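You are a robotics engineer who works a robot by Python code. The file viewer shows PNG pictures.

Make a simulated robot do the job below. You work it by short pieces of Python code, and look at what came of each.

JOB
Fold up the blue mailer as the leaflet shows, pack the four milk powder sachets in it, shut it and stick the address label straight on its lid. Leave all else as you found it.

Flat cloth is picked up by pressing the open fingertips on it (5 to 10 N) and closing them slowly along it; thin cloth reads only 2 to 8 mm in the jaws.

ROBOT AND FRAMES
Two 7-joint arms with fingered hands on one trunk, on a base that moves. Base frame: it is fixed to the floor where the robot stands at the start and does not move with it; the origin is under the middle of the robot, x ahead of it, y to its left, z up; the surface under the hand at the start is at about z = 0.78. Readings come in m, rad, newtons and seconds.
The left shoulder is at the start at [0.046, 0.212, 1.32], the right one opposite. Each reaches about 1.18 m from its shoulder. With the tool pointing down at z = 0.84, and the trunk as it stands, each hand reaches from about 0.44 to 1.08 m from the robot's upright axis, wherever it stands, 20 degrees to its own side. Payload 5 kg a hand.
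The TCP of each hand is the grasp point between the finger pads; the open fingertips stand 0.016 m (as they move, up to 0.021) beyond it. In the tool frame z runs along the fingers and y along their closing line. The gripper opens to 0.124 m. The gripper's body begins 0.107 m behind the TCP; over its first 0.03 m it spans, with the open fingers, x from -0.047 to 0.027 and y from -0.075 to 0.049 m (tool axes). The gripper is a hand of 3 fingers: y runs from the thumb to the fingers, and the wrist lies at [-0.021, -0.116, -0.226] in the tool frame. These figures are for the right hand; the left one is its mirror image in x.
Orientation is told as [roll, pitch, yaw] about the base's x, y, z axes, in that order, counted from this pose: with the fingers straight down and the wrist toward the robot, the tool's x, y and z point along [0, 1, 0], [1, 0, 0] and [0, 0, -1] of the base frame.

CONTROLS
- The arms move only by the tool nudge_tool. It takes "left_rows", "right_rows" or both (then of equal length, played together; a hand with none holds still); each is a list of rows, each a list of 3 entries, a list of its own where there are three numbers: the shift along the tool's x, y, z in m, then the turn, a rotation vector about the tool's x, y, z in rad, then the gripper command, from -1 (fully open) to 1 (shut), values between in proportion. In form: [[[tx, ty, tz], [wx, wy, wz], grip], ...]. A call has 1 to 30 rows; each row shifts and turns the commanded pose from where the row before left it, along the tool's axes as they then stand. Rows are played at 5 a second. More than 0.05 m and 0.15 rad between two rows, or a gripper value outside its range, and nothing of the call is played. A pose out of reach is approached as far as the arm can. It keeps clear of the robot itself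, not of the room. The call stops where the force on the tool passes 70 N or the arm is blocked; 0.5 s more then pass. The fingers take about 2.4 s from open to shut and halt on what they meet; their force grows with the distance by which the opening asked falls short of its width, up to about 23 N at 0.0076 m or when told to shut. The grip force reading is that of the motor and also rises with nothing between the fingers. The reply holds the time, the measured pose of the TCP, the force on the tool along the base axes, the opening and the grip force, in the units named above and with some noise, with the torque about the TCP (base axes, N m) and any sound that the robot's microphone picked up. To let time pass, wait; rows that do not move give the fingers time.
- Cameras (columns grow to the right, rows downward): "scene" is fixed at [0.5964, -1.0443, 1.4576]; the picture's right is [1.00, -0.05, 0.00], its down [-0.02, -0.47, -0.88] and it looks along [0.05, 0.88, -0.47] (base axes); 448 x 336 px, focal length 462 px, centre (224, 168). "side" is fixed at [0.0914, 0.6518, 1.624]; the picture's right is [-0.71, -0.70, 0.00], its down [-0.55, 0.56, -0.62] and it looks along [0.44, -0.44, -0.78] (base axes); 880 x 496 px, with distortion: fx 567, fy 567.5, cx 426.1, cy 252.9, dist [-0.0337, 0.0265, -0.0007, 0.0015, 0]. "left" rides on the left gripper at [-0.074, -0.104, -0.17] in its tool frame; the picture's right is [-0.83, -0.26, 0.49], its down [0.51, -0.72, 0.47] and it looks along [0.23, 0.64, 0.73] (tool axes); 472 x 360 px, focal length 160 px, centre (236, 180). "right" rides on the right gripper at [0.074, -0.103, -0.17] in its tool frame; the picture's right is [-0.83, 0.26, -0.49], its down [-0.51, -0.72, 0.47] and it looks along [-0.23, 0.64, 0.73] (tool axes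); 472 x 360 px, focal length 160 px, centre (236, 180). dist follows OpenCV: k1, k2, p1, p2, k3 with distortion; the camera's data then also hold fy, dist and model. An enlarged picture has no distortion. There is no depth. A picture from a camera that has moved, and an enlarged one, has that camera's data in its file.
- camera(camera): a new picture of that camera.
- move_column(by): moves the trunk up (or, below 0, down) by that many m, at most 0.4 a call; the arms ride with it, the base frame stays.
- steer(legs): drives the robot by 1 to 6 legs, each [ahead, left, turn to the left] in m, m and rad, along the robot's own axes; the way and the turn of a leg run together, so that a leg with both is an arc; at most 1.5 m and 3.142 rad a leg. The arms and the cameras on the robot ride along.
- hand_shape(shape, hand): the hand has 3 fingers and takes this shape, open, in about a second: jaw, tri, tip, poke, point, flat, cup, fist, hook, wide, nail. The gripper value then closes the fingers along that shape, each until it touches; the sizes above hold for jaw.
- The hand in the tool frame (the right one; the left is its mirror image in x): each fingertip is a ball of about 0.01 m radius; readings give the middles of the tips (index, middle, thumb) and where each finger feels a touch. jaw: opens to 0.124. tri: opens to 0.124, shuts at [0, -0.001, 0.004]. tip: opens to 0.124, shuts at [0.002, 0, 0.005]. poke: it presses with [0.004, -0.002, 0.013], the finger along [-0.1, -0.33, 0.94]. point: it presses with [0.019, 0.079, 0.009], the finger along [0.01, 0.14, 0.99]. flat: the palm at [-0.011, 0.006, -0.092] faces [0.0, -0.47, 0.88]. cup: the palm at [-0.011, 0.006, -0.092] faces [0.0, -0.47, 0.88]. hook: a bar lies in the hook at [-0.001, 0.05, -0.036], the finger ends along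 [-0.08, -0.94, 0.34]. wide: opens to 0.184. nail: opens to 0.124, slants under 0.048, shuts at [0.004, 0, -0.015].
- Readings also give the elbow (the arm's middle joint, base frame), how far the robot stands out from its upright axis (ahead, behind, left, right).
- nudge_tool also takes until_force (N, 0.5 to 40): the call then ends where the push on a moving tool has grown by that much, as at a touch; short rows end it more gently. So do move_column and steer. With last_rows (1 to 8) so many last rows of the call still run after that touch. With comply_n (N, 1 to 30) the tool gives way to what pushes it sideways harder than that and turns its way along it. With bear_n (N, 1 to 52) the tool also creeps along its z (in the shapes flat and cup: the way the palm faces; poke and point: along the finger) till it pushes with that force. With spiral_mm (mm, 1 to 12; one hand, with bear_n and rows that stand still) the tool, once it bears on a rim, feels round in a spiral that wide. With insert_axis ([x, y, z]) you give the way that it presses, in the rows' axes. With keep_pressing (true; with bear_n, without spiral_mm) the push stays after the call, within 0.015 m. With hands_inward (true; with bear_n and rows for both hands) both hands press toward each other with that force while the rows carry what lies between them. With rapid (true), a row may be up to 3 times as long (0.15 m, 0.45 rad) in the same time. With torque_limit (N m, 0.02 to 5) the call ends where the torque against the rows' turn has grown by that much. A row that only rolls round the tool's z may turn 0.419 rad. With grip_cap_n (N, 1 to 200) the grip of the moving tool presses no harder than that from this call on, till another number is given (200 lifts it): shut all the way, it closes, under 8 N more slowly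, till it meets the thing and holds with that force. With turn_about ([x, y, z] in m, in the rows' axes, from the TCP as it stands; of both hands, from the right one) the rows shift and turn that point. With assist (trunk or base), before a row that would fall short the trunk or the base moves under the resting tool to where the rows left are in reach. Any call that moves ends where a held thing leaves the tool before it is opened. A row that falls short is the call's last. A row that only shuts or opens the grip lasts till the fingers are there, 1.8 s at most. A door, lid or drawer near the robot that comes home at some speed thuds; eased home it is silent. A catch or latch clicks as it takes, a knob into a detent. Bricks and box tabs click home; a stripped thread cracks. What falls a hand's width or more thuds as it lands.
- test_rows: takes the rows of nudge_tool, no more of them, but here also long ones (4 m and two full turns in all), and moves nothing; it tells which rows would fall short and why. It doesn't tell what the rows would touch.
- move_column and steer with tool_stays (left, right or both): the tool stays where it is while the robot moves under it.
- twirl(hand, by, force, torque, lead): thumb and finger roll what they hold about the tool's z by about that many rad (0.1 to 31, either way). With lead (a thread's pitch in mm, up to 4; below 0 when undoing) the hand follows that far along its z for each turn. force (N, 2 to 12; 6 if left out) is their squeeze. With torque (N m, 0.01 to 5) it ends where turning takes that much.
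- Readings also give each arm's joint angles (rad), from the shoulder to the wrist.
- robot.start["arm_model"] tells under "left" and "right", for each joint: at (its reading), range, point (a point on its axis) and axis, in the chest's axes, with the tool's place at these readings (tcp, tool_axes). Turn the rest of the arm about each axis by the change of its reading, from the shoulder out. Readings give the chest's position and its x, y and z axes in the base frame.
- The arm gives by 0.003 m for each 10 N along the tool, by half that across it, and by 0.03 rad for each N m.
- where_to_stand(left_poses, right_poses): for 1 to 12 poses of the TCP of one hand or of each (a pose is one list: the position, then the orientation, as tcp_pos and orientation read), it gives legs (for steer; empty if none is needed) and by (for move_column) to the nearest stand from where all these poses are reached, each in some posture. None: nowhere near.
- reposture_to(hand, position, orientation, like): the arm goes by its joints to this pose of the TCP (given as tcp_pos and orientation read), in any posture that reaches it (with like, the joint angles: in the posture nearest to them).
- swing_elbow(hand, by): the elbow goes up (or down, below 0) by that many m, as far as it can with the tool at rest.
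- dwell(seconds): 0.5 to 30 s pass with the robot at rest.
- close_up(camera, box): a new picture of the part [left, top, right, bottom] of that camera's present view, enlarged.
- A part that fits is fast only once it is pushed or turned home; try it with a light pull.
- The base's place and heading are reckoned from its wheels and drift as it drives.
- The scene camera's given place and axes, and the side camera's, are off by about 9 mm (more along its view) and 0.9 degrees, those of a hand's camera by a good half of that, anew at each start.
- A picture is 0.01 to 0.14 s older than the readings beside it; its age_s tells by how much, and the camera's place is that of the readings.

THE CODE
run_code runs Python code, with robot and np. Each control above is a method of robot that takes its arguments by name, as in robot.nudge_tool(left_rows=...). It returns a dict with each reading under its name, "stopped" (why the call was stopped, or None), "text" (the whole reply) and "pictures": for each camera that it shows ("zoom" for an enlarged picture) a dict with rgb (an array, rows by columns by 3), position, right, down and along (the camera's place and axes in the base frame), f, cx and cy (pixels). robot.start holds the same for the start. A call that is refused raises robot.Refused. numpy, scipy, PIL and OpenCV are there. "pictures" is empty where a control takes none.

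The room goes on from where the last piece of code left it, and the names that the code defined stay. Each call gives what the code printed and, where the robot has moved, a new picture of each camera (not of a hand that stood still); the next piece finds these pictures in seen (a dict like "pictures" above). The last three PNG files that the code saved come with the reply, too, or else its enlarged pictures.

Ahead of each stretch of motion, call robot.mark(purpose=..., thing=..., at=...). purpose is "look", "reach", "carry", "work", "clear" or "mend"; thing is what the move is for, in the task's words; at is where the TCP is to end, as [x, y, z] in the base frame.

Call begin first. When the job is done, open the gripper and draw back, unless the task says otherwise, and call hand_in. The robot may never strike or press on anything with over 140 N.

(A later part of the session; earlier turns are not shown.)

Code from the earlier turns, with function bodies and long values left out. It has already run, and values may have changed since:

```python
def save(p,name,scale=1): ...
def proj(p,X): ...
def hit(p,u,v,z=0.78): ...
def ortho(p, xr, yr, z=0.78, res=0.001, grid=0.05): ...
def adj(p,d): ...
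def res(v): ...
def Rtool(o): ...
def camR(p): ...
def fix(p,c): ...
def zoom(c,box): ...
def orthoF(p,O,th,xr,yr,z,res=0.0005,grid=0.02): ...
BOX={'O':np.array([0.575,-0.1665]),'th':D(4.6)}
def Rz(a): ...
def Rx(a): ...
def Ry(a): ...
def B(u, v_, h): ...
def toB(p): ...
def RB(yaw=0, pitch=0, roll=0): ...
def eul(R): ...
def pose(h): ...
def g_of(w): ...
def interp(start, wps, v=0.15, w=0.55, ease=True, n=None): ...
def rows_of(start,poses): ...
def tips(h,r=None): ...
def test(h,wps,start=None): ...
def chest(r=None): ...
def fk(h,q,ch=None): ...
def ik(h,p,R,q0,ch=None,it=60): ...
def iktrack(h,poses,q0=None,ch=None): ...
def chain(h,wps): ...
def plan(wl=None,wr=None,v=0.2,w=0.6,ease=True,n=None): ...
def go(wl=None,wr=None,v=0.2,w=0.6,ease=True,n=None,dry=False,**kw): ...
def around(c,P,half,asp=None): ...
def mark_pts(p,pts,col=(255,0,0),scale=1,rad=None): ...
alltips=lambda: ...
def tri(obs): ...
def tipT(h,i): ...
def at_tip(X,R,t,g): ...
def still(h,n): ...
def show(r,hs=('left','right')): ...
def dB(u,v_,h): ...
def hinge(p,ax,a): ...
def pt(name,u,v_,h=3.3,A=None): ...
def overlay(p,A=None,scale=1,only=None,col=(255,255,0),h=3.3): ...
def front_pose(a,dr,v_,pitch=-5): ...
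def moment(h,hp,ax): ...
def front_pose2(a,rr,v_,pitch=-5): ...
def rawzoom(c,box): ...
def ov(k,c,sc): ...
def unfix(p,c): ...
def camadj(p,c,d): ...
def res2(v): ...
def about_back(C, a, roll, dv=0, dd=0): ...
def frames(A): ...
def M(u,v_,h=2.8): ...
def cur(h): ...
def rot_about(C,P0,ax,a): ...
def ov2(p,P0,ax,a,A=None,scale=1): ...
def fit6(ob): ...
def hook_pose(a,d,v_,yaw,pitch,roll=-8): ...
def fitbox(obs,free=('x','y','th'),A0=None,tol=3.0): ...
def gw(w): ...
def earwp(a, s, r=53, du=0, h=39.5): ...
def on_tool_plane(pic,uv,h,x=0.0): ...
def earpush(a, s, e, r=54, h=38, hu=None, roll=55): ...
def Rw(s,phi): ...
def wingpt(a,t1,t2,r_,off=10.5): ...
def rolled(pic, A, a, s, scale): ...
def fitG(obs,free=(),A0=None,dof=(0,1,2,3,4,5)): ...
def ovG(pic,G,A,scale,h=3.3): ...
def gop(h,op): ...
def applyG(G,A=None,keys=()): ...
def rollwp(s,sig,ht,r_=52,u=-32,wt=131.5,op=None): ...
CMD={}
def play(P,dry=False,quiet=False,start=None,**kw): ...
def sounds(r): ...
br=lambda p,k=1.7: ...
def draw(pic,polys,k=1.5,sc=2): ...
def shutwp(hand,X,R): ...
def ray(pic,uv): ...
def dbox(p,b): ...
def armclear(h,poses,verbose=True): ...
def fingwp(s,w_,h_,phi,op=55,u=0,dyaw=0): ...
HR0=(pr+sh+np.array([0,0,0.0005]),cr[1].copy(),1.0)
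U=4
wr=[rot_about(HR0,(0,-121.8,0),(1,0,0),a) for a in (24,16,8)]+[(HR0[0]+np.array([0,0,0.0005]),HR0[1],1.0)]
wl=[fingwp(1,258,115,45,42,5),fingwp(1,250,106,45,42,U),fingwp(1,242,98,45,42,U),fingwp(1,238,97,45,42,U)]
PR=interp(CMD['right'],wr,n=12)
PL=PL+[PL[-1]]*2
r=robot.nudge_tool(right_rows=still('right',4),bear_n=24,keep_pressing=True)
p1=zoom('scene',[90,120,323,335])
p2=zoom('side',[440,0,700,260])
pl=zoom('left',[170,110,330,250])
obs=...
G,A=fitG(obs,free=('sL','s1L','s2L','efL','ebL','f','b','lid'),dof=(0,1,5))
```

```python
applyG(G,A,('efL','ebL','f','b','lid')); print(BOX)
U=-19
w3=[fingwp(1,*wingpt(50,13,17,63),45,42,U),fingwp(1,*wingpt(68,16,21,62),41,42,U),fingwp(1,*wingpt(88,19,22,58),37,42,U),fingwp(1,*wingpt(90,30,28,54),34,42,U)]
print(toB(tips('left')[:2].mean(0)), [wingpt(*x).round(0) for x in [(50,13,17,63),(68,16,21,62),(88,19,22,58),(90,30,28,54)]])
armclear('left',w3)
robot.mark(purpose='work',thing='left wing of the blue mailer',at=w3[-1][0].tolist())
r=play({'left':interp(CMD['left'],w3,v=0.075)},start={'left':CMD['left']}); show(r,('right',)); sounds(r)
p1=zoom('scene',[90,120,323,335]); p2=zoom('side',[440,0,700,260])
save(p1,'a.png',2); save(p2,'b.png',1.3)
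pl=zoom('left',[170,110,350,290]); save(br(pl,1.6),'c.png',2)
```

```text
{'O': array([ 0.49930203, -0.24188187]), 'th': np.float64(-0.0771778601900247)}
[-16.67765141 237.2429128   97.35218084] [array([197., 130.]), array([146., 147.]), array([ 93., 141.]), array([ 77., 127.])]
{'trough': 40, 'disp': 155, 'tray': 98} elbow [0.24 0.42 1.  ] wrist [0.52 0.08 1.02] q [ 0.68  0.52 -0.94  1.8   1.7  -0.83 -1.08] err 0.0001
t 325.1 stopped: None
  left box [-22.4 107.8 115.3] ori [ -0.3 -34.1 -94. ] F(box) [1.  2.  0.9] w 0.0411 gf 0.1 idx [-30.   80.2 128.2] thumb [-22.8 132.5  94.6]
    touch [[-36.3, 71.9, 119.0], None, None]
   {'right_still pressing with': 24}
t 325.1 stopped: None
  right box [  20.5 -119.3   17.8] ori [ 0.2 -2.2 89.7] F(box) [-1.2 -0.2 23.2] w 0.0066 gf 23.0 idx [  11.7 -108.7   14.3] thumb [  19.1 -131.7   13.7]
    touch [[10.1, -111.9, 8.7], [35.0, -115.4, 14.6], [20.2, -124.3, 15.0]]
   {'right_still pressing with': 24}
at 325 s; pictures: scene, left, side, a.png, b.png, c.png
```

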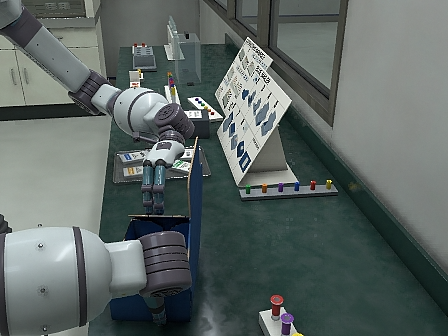

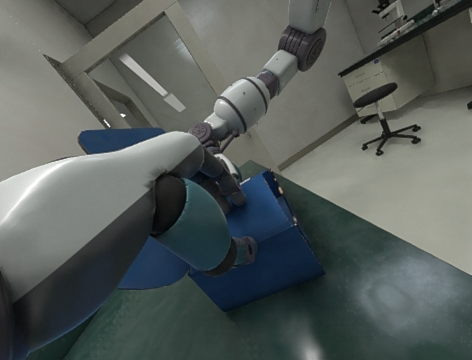

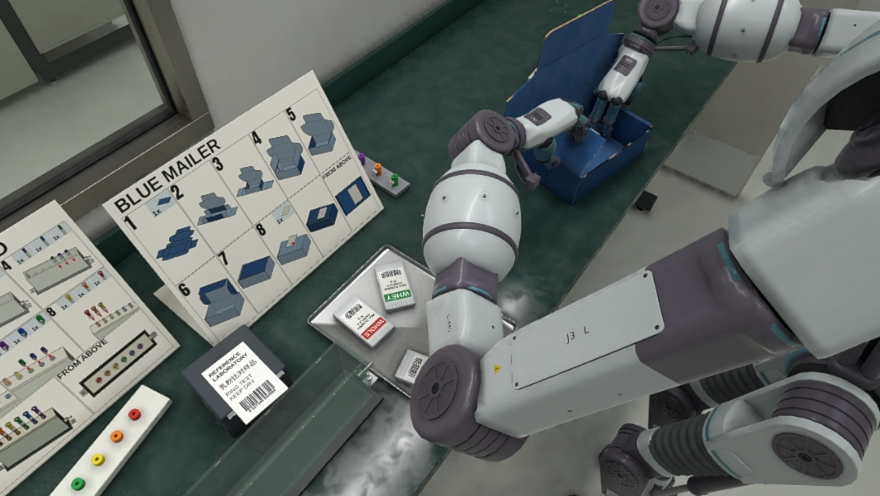

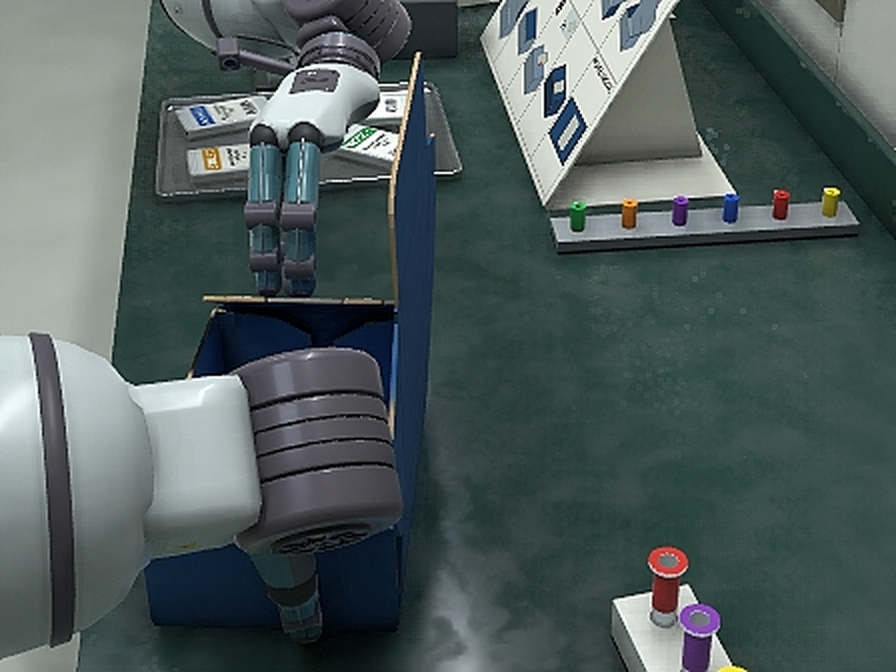

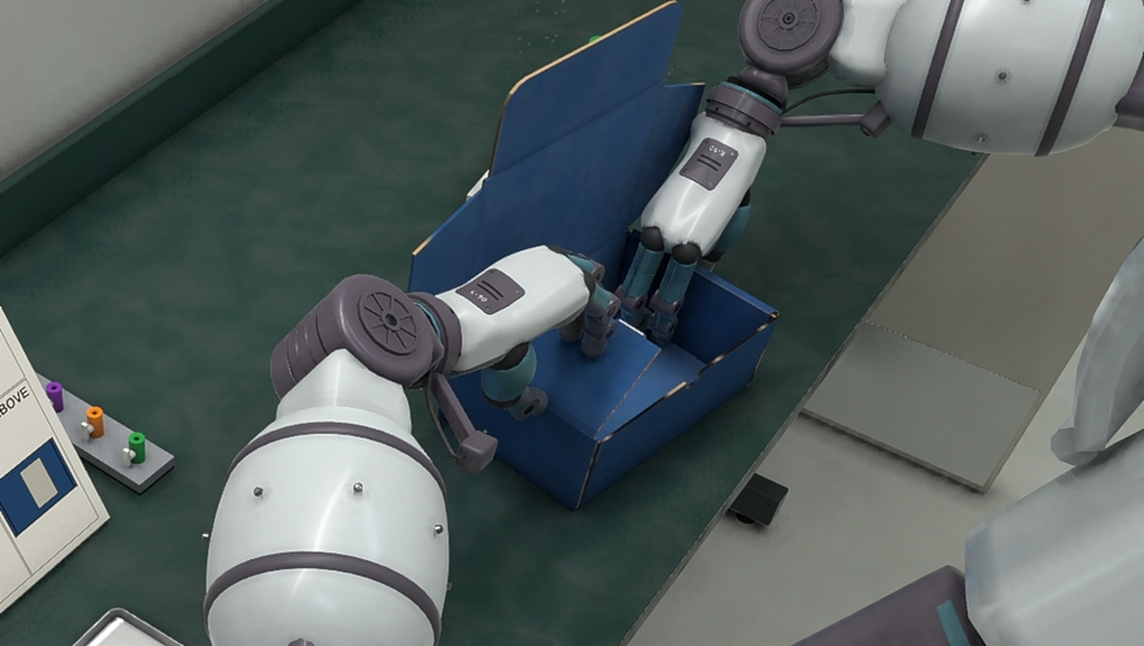

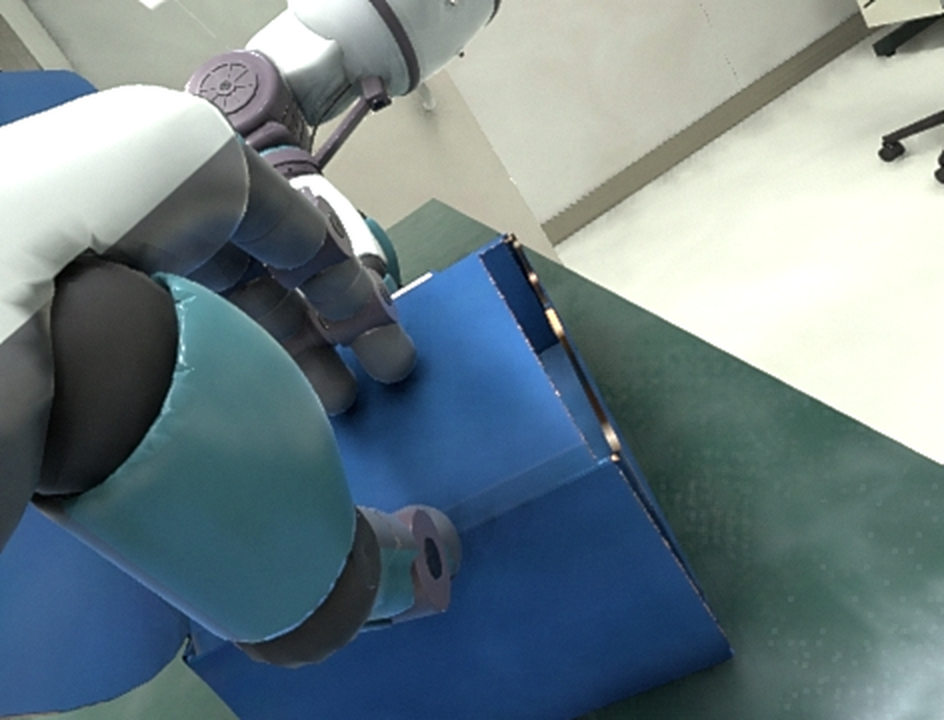

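```python
U=-22
w4=[fingwp(1,*wingpt(90,40,35,53),27,52,U),rollwp(1,92,69,u=U),rollwp(1,110,59,u=U),rollwp(1,122,52,u=U)]
robot.mark(purpose='work',thing='left inner wall of the blue mailer',at=w4[-1][0].tolist())
r=play({'left':interp(CMD['left'],w4,v=0.06,w=0.4)},start={'left':CMD['left']}); show(r,('right',)); sounds(r)
p1=zoom('scene',[90,120,323,335]); p2=zoom('side',[440,0,700,260]); pr=zoom('right',[170,50,350,230])
save(br(pr,1.8),'a.png',2); save(p2,'b.png',1.3)
pl=zoom('left',[170,110,350,290]); save(br(pl,1.6),'c.png',2)
```

```text
t 327.0 stopped: None
  left box [-25.8 101.2  70. ] ori [  0.1 -13.7 -94.3] F(box) [-0.  -0.9  6.4] w 0.0496 gf 0.0 idx [-34.2  66.5  73. ] thumb [-25.9 133.1  58.1]
    touch [[-33.9, 70.9, 65.6], [-8.0, 64.4, 62.9], None]
   {'right_still pressing with': 24}
t 327.0 stopped: None
  right box [  20.4 -119.1   17.7] ori [ 0.2 -2.4 89.7] F(box) [ 0.4 -2.7 24.9] w 0.0065 gf 22.6 idx [  11.6 -108.4   14.2] thumb [  19.1 -131.5   13.6]
    touch [[9.9, -111.6, 9.7], [34.7, -114.3, 15.1], [21.4, -125.0, 14.2]]
   {'right_still pressing with': 24}
at 327 s; pictures: scene, left, side, a.png, b.png, c.png
```

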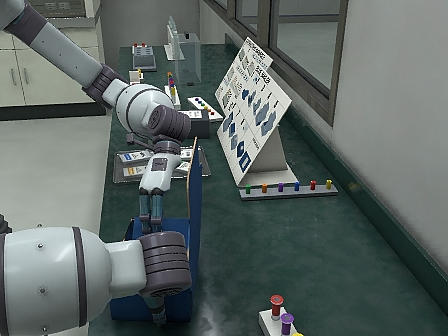

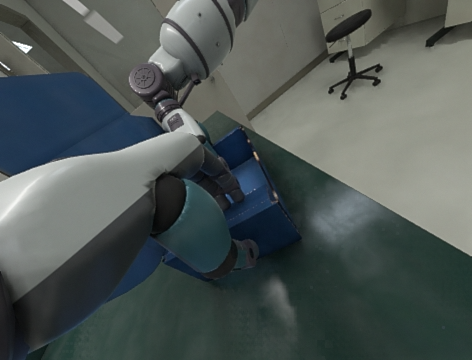

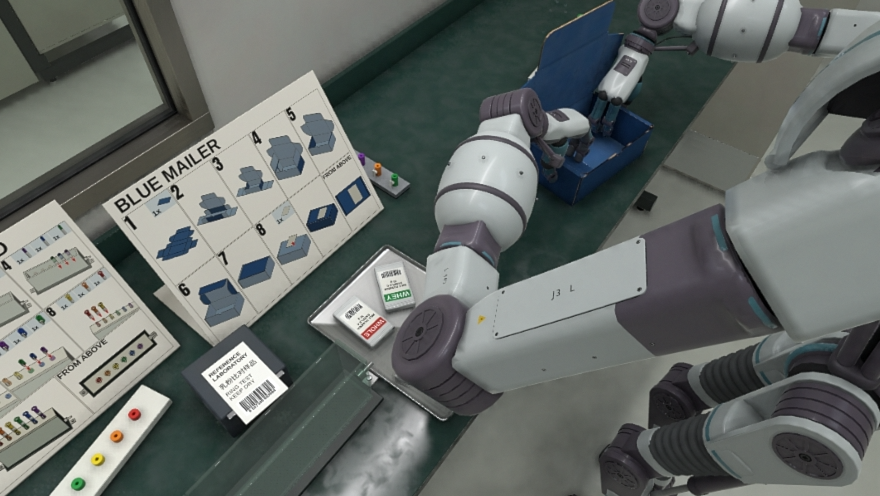

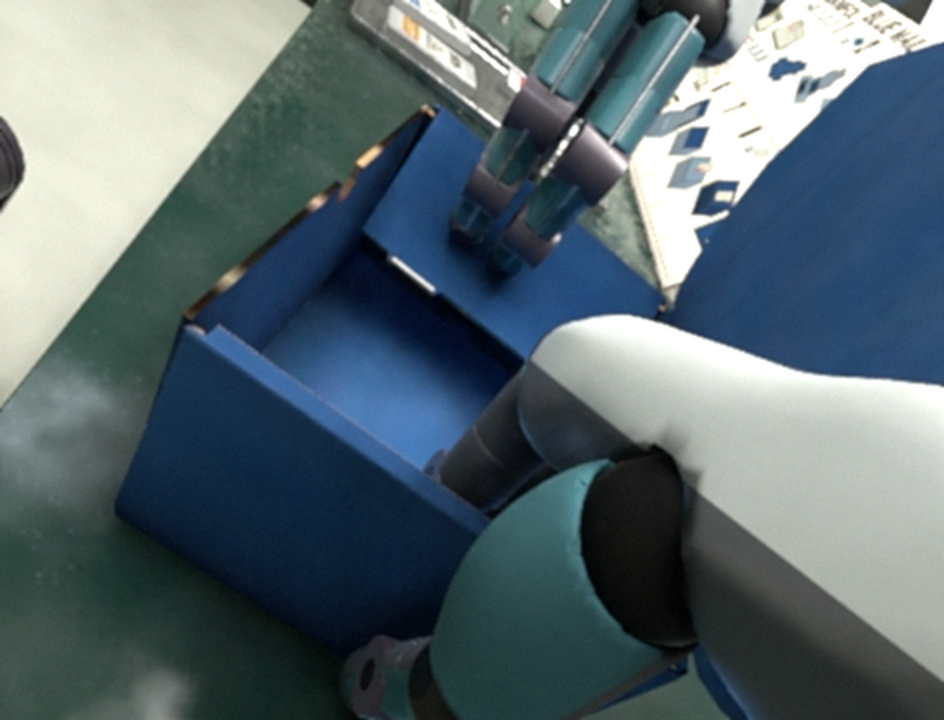

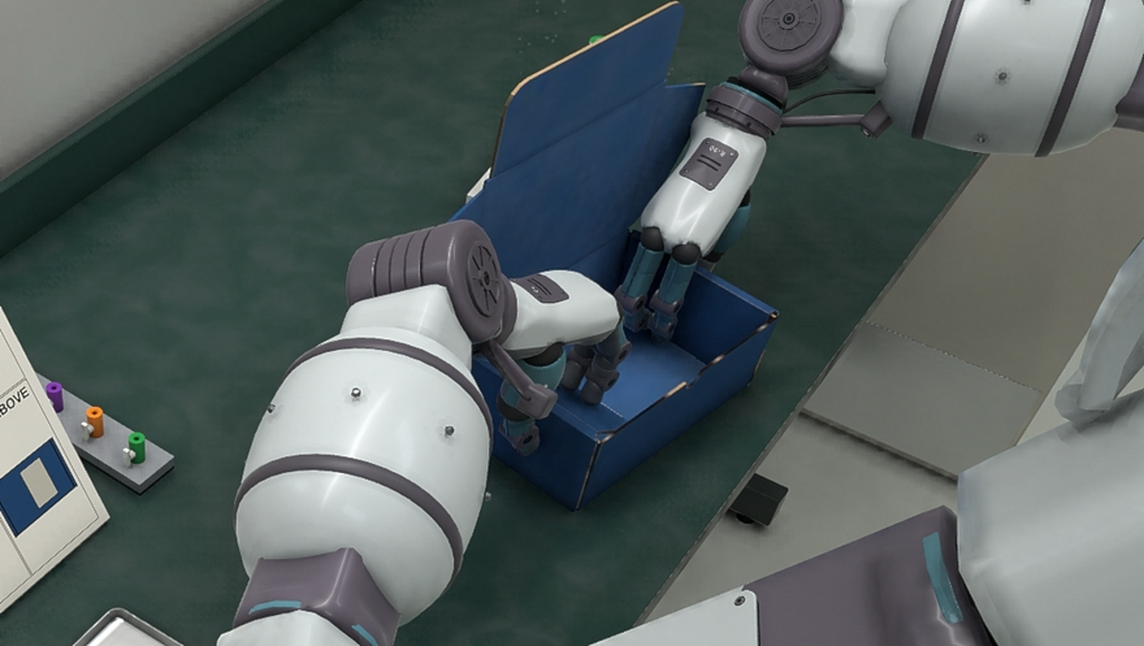

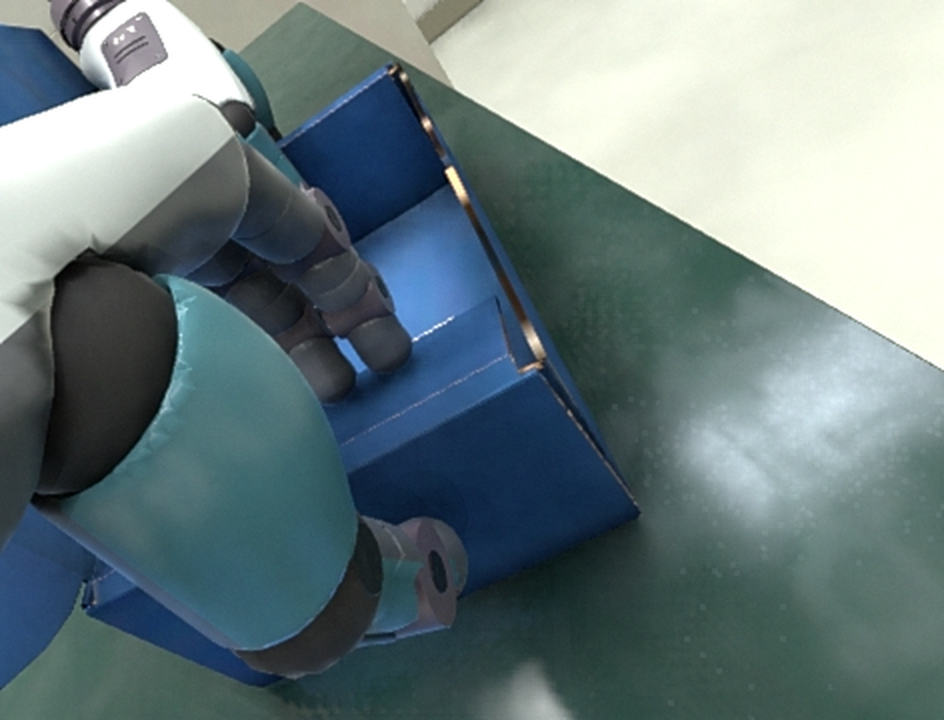

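```python
w5=[rollwp(1,138,45,u=U,wt=133),rollwp(1,155,37,u=U),rollwp(1,168,33,u=U),rollwp(1,180,31.5,u=U,wt=131)]
robot.mark(purpose='work',thing='left inner wall of the blue mailer',at=w5[-1][0].tolist())
r=play({'left':interp(CMD['left'],w5,n=16)},start={'left':CMD['left']},until_force=14); show(r,('right',)); sounds(r)
p2=zoom('side',[440,0,700,260]); pr=zoom('right',[170,50,350,230])
save(br(pr,1.8),'a.png',2); save(p2,'b.png',1.3)
pl=zoom('left',[170,110,350,290]); save(br(pl,1.6),'c.png',2)
```

```text
t 331.1 stopped: stopped in row 16 (left hand): the force on the tool changed by as much as was asked; the commanded pose now lies on the row's line, as far along as the tool got
  left box [-24.7 112.5  45. ] ori [  0.2  -1.8 -94.2] F(box) [-0.6 -5.2  1. ] w 0.0224 gf 23.0 idx [-33.4  92.4  42. ] thumb [-25.2 128.9  42.9]
    touch [[-33.0, 98.2, 38.7], [-8.4, 98.9, 39.0], [-25.5, 122.4, 43.3]]
   {'right_still pressing with': 24}
t 331.1 stopped: stopped in row 16 (left hand): the force on the tool changed by as much as was asked; the commanded pose now lies on the row's line, as far along as the tool got
  right box [  20.4 -119.    17.7] ori [ 0.3 -2.6 89.8] F(box) [-0.8 -1.3 23.9] w 0.0065 gf 23.1 idx [  11.6 -108.3   14.2] thumb [  19.1 -131.4   13.6]
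    touch [[9.9, -111.2, 9.5], [35.2, -115.5, 15.3], [20.7, -124.3, 14.6]]
   {'right_still pressing with': 24}
at 331 s; pictures: scene, left, side, a.png, b.png, c.png
```

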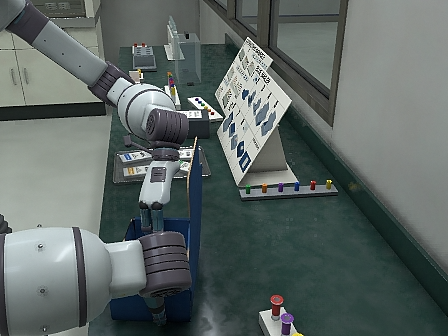

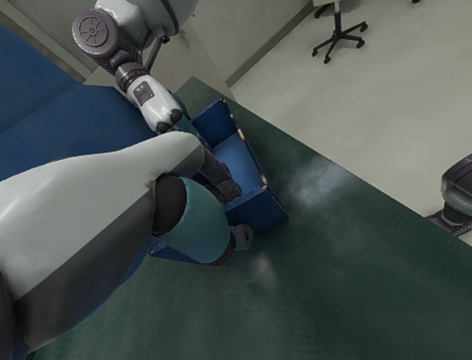

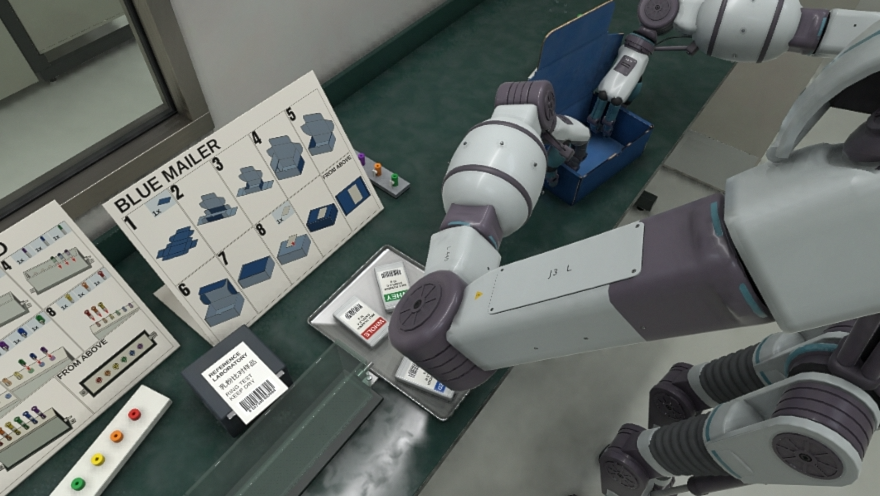

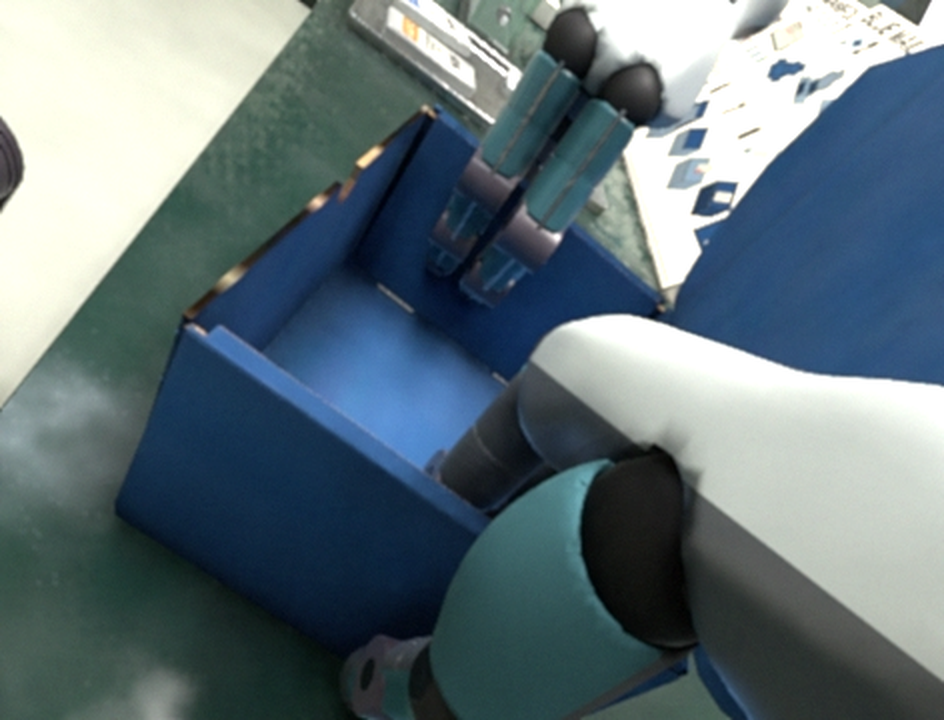

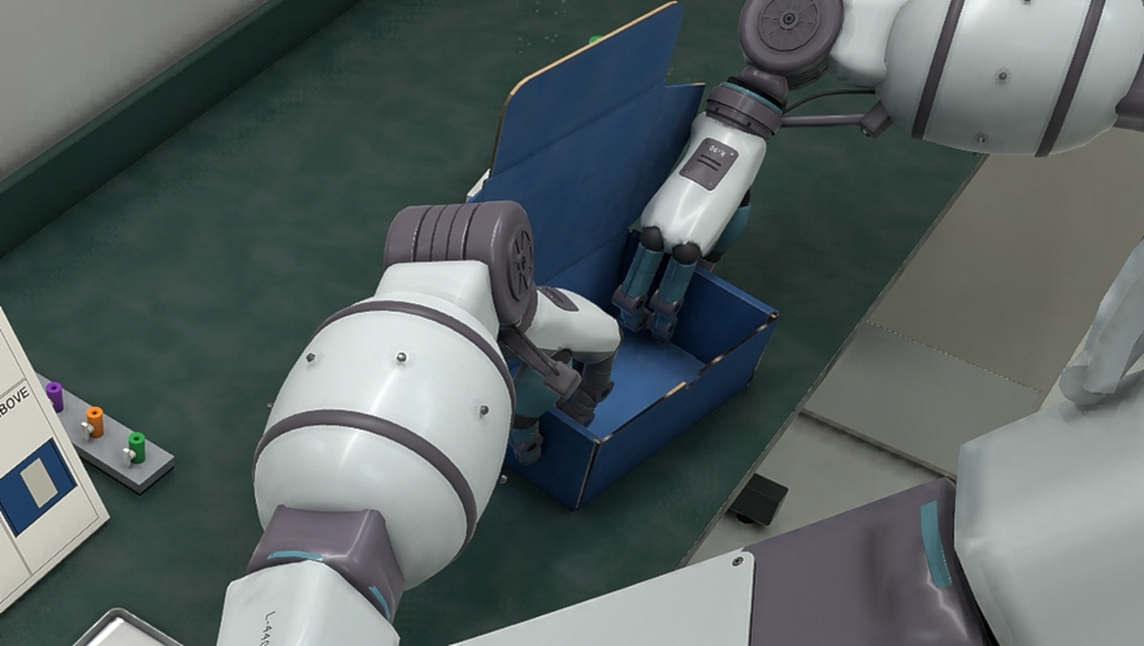

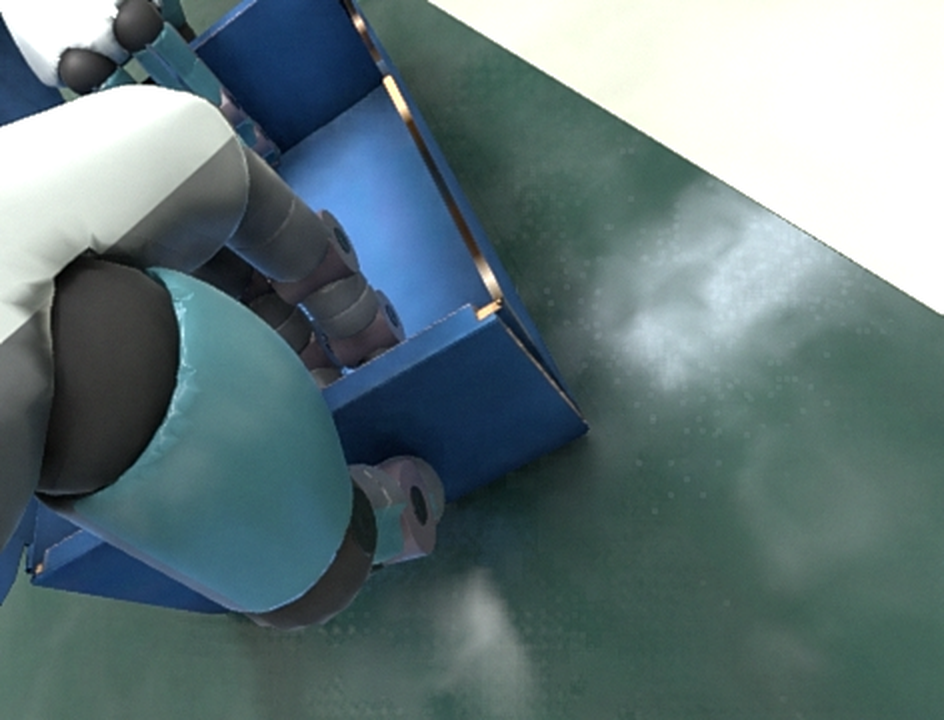

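```python
print(r['text'][:1500])
pr=zoom('right',[225,62,305,132]); save(br(pr,2.2),'a.png',2)
pl2=zoom('left',[228,165,288,225]); save(br(pl2,1.8),'b.png',2)
ps=around('side',B(-76,117,75),22); save(br(ps,1.5),'c.png',1)
```

```text
clock: 331.1
left_tcp_pos: [0.4834, -0.1278, 0.825]
left_orientation: [0.004, -0.031, -1.644]
left_ft_force: [-1.0, -5.1, 1.0]
left_wrist_torque: [-0.22, 0.01, 0.0]
left_width: 0.0224
left_finger_force: 23.0
left_shape: jaw
left_fingertips: [[-0.0088, 0.02, 0.0036], [0.0161, 0.0207, 0.0049], [-0.0005, -0.0164, 0.0016]]
left_touch: [[-0.0084, 0.0141, 0.0067], [0.0162, 0.0135, 0.0065], [-0.0008, -0.0099, 0.0014]]
left_joint angles: [0.883, 0.447, -1.19, 1.801, 1.141, -1.066, -0.557]
left_elbow: [0.3127, 0.3879, 1.0311]
right_tcp_pos: [0.5105, -0.3621, 0.7977]
right_orientation: [0.005, -0.045, 1.567]
right_ft_force: [-0.9, -1.2, 23.9]
right_still pressing with: 24
right_wrist_torque: [0.13, 0.19, -0.03]
right_width: 0.0065
right_finger_force: 23.1
right_shape: wide
right_fingertips: [[0.008, 0.0111, 0.004], [-0.0163, 0.0094, 0.0038], [0.0022, -0.0124, 0.0036]]
right_touch: [[0.0099, 0.0082, 0.0086], [-0.015, 0.0023, 0.0024], [0.0001, -0.0054, 0.0029]]
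right_joint angles: [0.394, 0.955, -0.442, 1.642, 1.637, -1.286, -1.395]
right_elbow: [0.1097, -0.5925, 1.0878]
left joints allow a turn about the tool's z of: [2.967, -2.967]
trunk travel left (down, up): [-0.547, 0.016]
robot x, y, heading: [-0.0039, -0.0012, 0.002]
stands out: [0.583, 0.26, 0.472, 0.685]
chest position: [-0.003, 0.0001, 1.3676]
chest axes: [[0.9828, 0.0, -0.1848], [-0.0001, 1.0, -0.0004], [0.1848, 0.0004, 0.9828]]
stopped in row 16 (left hand): the force on the tool changed by as much as was asked; the commande
at 331 s; pictures: a.png, b.png, c.png
```

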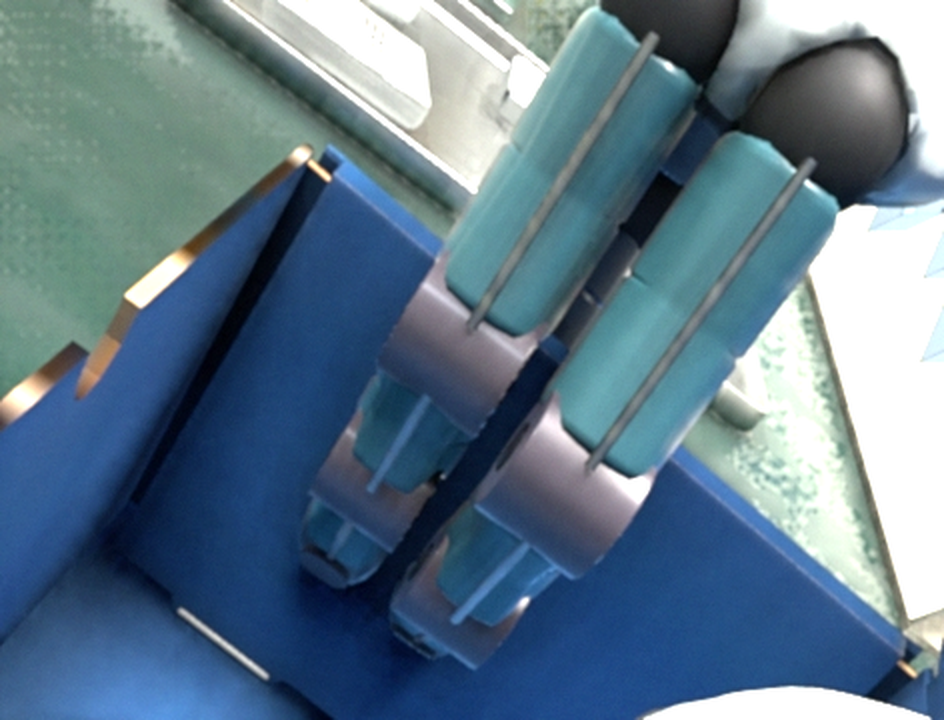

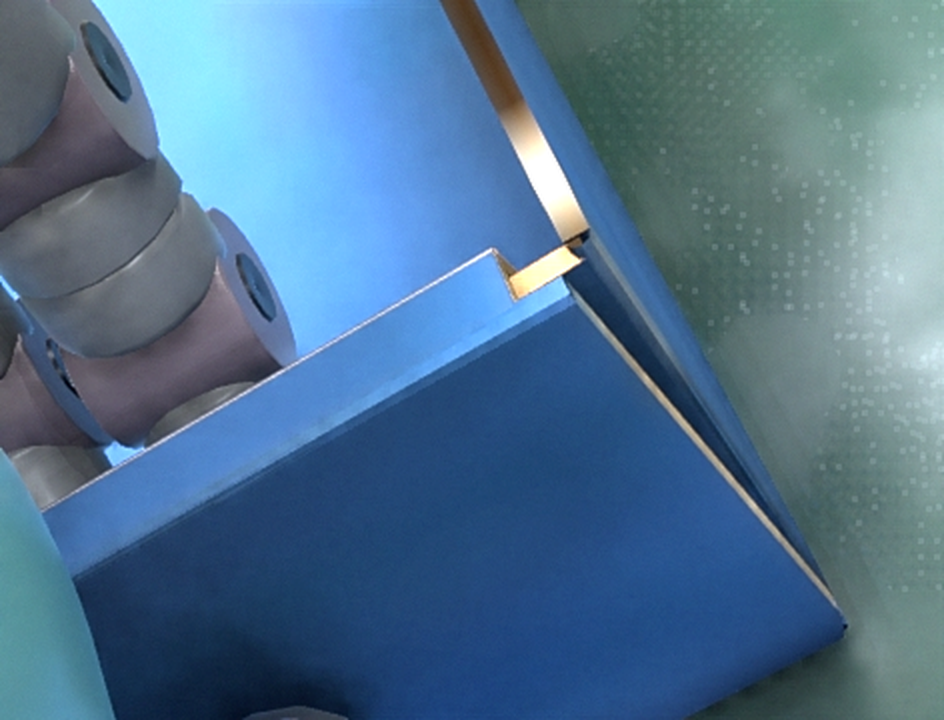

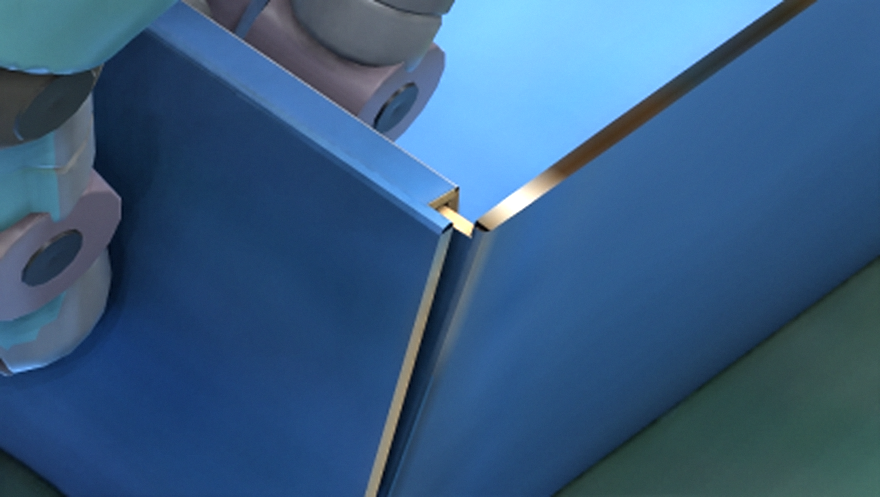

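```python
def hitplane(p,px,py,axis,val):
    d=ray(p,px,py); o=toB(p['position']); dd=toB(p['position']+d)-o
    t=(val-o[axis])/dd[axis]; return (o+t*dd).round(1)
for nm,px,u_ in [('bottom front',(113,549),-71.4),('top front apex',(330,147),-73.4),('top back',(905,645),73.4)]:
    print(nm,hitplane(pr,px[0]/2,px[1]/2,0,u_))
for nm,px in [('tab a',(180,610)),('tab b',(268,678)),('bottom front',(113,549)),('floor corner?',(135,500))]:
    print(nm,[hitplane(pr,px[0]/2,px[1]/2,2,h_).tolist() for h_ in (2.3,5,8)])
for nm,o in [('apex',[(pr,(330/2,147/2)),(pl2,(493/2,250/2)),(ps,(457,188))]),('f corner',[(pr,(305/2,150/2)),(pl2,(580/2,236/2)),(ps,(482,226))]),('outer top corner',[(pl2,(566/2,285/2)),(ps,(447,227))]),('ear top at f',[(pr,(310/2,162/2)),(pl2,(575/2,255/2)),(ps,(472,232))])]:
    X,e=tri(o); print(nm,toB(X).round(1),np.round(e,1))
print(hitplane(pl2,846/2,626/2,2,1))
```

```text
bottom front [-71.4 101.   -0.4]
top front apex [-73.4  76.4  95.9]
top back [ 73.4 115.8  83.7]
tab a [[-51.9, 93.0, 2.3], [-51.8, 88.1, 5.0], [-51.7, 82.7, 8.0]]
tab b [[-28.0, 93.0, 2.3], [-28.2, 88.1, 5.0], [-28.5, 82.7, 8.0]]
bottom front [[-71.0, 96.1, 2.3], [-70.6, 91.2, 5.0], [-70.2, 85.7, 8.0]]
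floor corner? [[-74.3, 119.7, 2.3], [-73.9, 114.4, 5.0], [-73.4, 108.6, 8.0]]
apex [-75.2 115.8  84.8] [1.7 1.9 0.3]
f corner [-80.1 116.   81.4] [0.5 0.6 0.1]
outer top corner [-76.8 118.6  80.3] [0.2 0.2]
ear top at f [-78.8 116.5  80.1] [0.1 0.5 0.5]
[-76.5 120.    1. ]
at 331 s; pictures: none, as the robot has not moved
```

```python
C=cur('left'); th_=toB(tips('left')[2]); print(th_)
C=(C[0],C[1],1.0)
X=rot_about(C,th_,(-1,0,0),10); X=(X[0]+dB(0,4,0),X[1],1.0)
print(toB(X[0]), toB(X[0]+X[1]@np.array([-0.0088,0.02,0.0036])), toB(X[0]+X[1]@np.array([-0.0005,-0.0164,0.0016])))
robot.mark(purpose='work',thing='left inner wall of the blue mailer',at=X[0].tolist())
r=play({'left':interp(C,[X],n=7)+[X]*2},start={'left':C}); show(r,('right',)); sounds(r); print(r['left_wrist_torque'])
pr=zoom('right',[225,62,305,132]); save(br(pr,2.2),'a.png',2)
pl2=zoom('left',[218,155,298,235]); save(br(pl2,1.8),'b.png',2)
ps=around('side',B(-76,117,75),22); save(br(ps,1.5),'c.png',1)
```

```text
[-25.20908645 128.8565838   42.89046392]
[-24.55945466 117.84147241  47.39959854] [-33.26566767  97.48355943  47.79612638] [-25.11842579 133.59941712  42.58870157]
t 333.1 stopped: None
  left box [-26.1 116.5  44.3] ori [  0.1 -11.3 -94.2] F(box) [-0.2 -5.6  0.1] w 0.0214 gf 22.8 idx [-33.8  97.6  43.7] thumb [-27.  130.4  40.2]
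    touch [[-33.5, 102.2, 43.5], [-10.7, 103.1, 41.9], [-26.2, 121.6, 39.7]]
   {'left_mean force': [0.37, -6.56, -0.17], 'right_mean force': [-1.86, 0.66, 24.3], 'right_still pressing with': 24}
t 333.1 stopped: None
  right box [  21.7 -118.3   18.3] ori [ 0.1 -2.6 89.8] F(box) [-2.3  0.4 24.5] w 0.0064 gf 22.9 idx [  12.9 -107.6   14.8] thumb [  20.4 -130.6   14.1]
    touch [[11.6, -110.3, 8.2], [36.9, -113.8, 15.0], [21.0, -123.3, 15.2]]
   {'left_mean force': [0.37, -6.56, -0.17], 'right_mean force': [-1.86, 0.66, 24.3], 'right_still pressing with': 24}
[0.08, 0.01, -0.02]
at 335 s; pictures: scene, left, side, a.png, b.png, c.png
```

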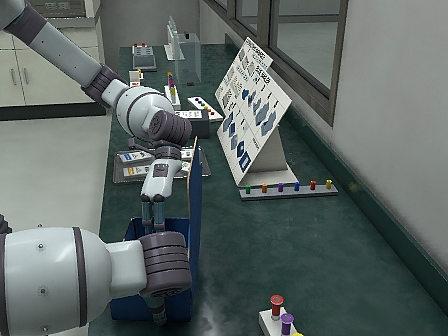

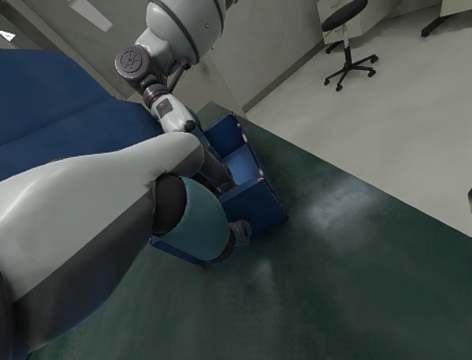

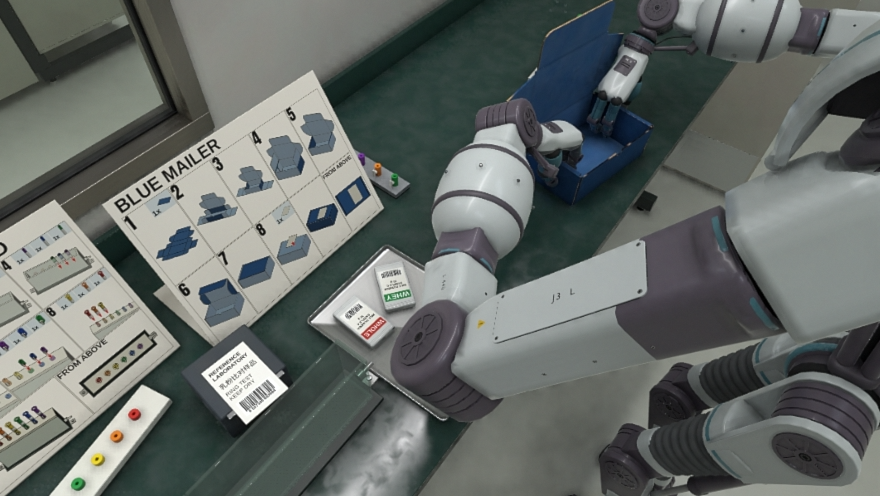

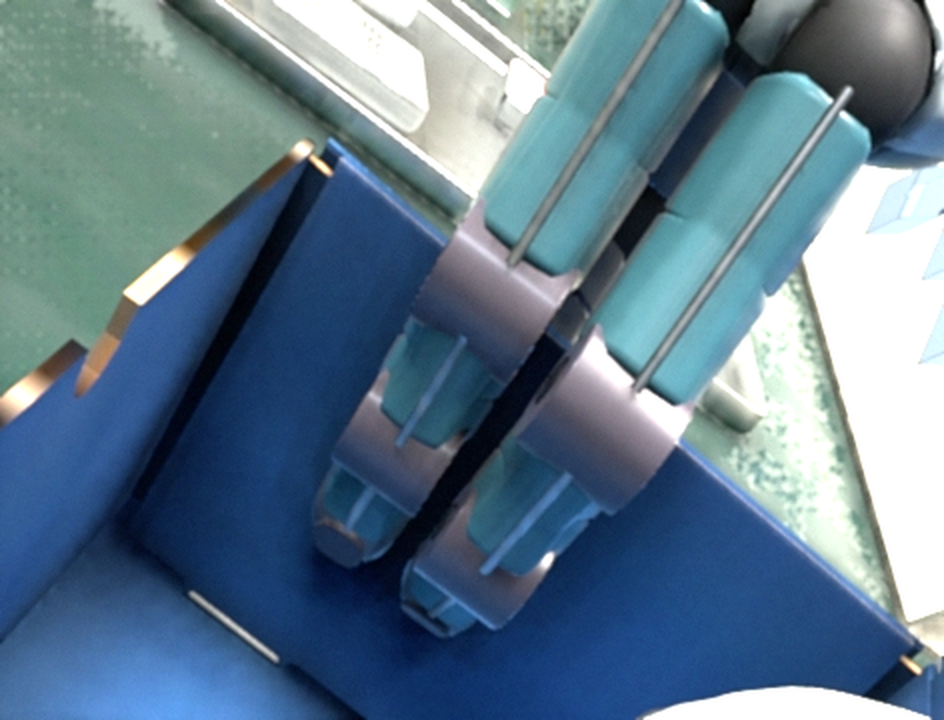

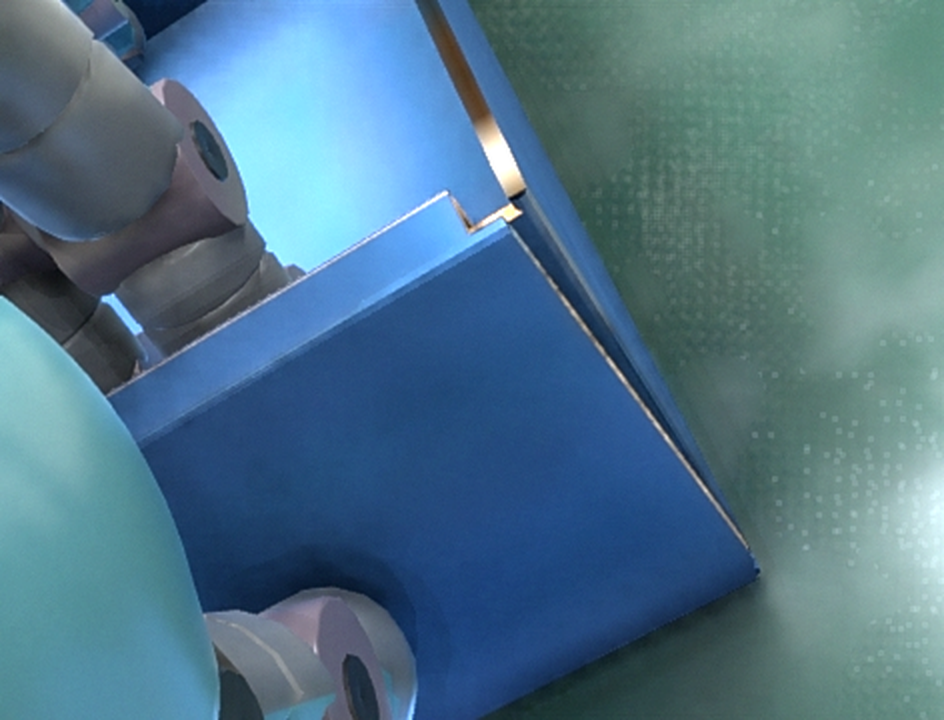

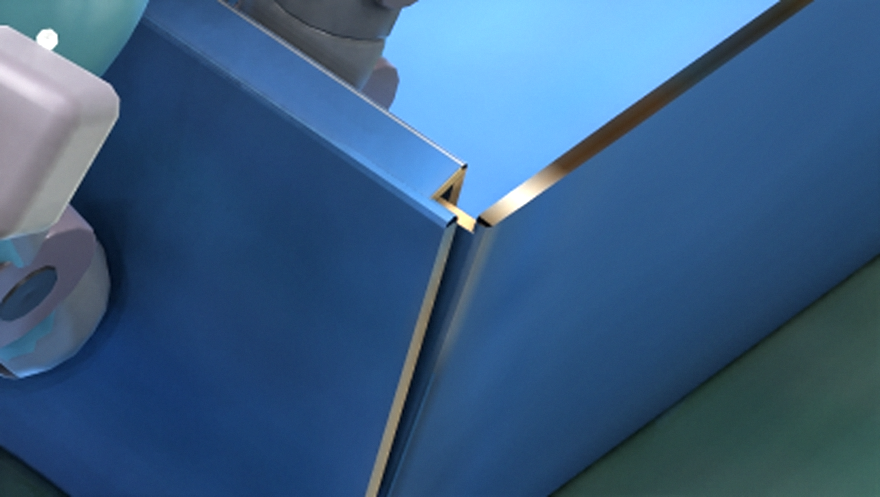

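```python
pr2=zoom('right',[222,100,302,160]); im=br(pr2,3.0)
save(im,'a.png',2)
save(np.ascontiguousarray(im[40:150,50:200]),'b.png',6)
for nm,px in [('tab a',(189,594)),('tab b',(278,660)),('bottom front',(122,527)),('floor corner?',(137,497))]:
    print(nm,[hitplane(pr,px[0]/2,px[1]/2,2,h_).tolist() for h_ in (2.3,5,8)])
save(draw(pr2,[([(-76,v_,2.3),(76,v_,2.3)],(255,255,0)) for v_ in (90,100,114)],3.0,2),'c.png')
```

```text
tab a [[-52.6, 101.8, 2.3], [-52.4, 96.8, 5.0], [-52.3, 91.2, 8.0]]
tab b [[-28.3, 102.9, 2.3], [-28.5, 97.9, 5.0], [-28.8, 92.3, 8.0]]
bottom front [[-72.8, 107.1, 2.3], [-72.4, 102.0, 5.0], [-71.9, 96.4, 8.0]]
floor corner? [[-74.6, 122.4, 2.3], [-74.2, 117.0, 5.0], [-73.7, 111.1, 8.0]]
at 335 s; pictures: a.png, b.png, c.png
```

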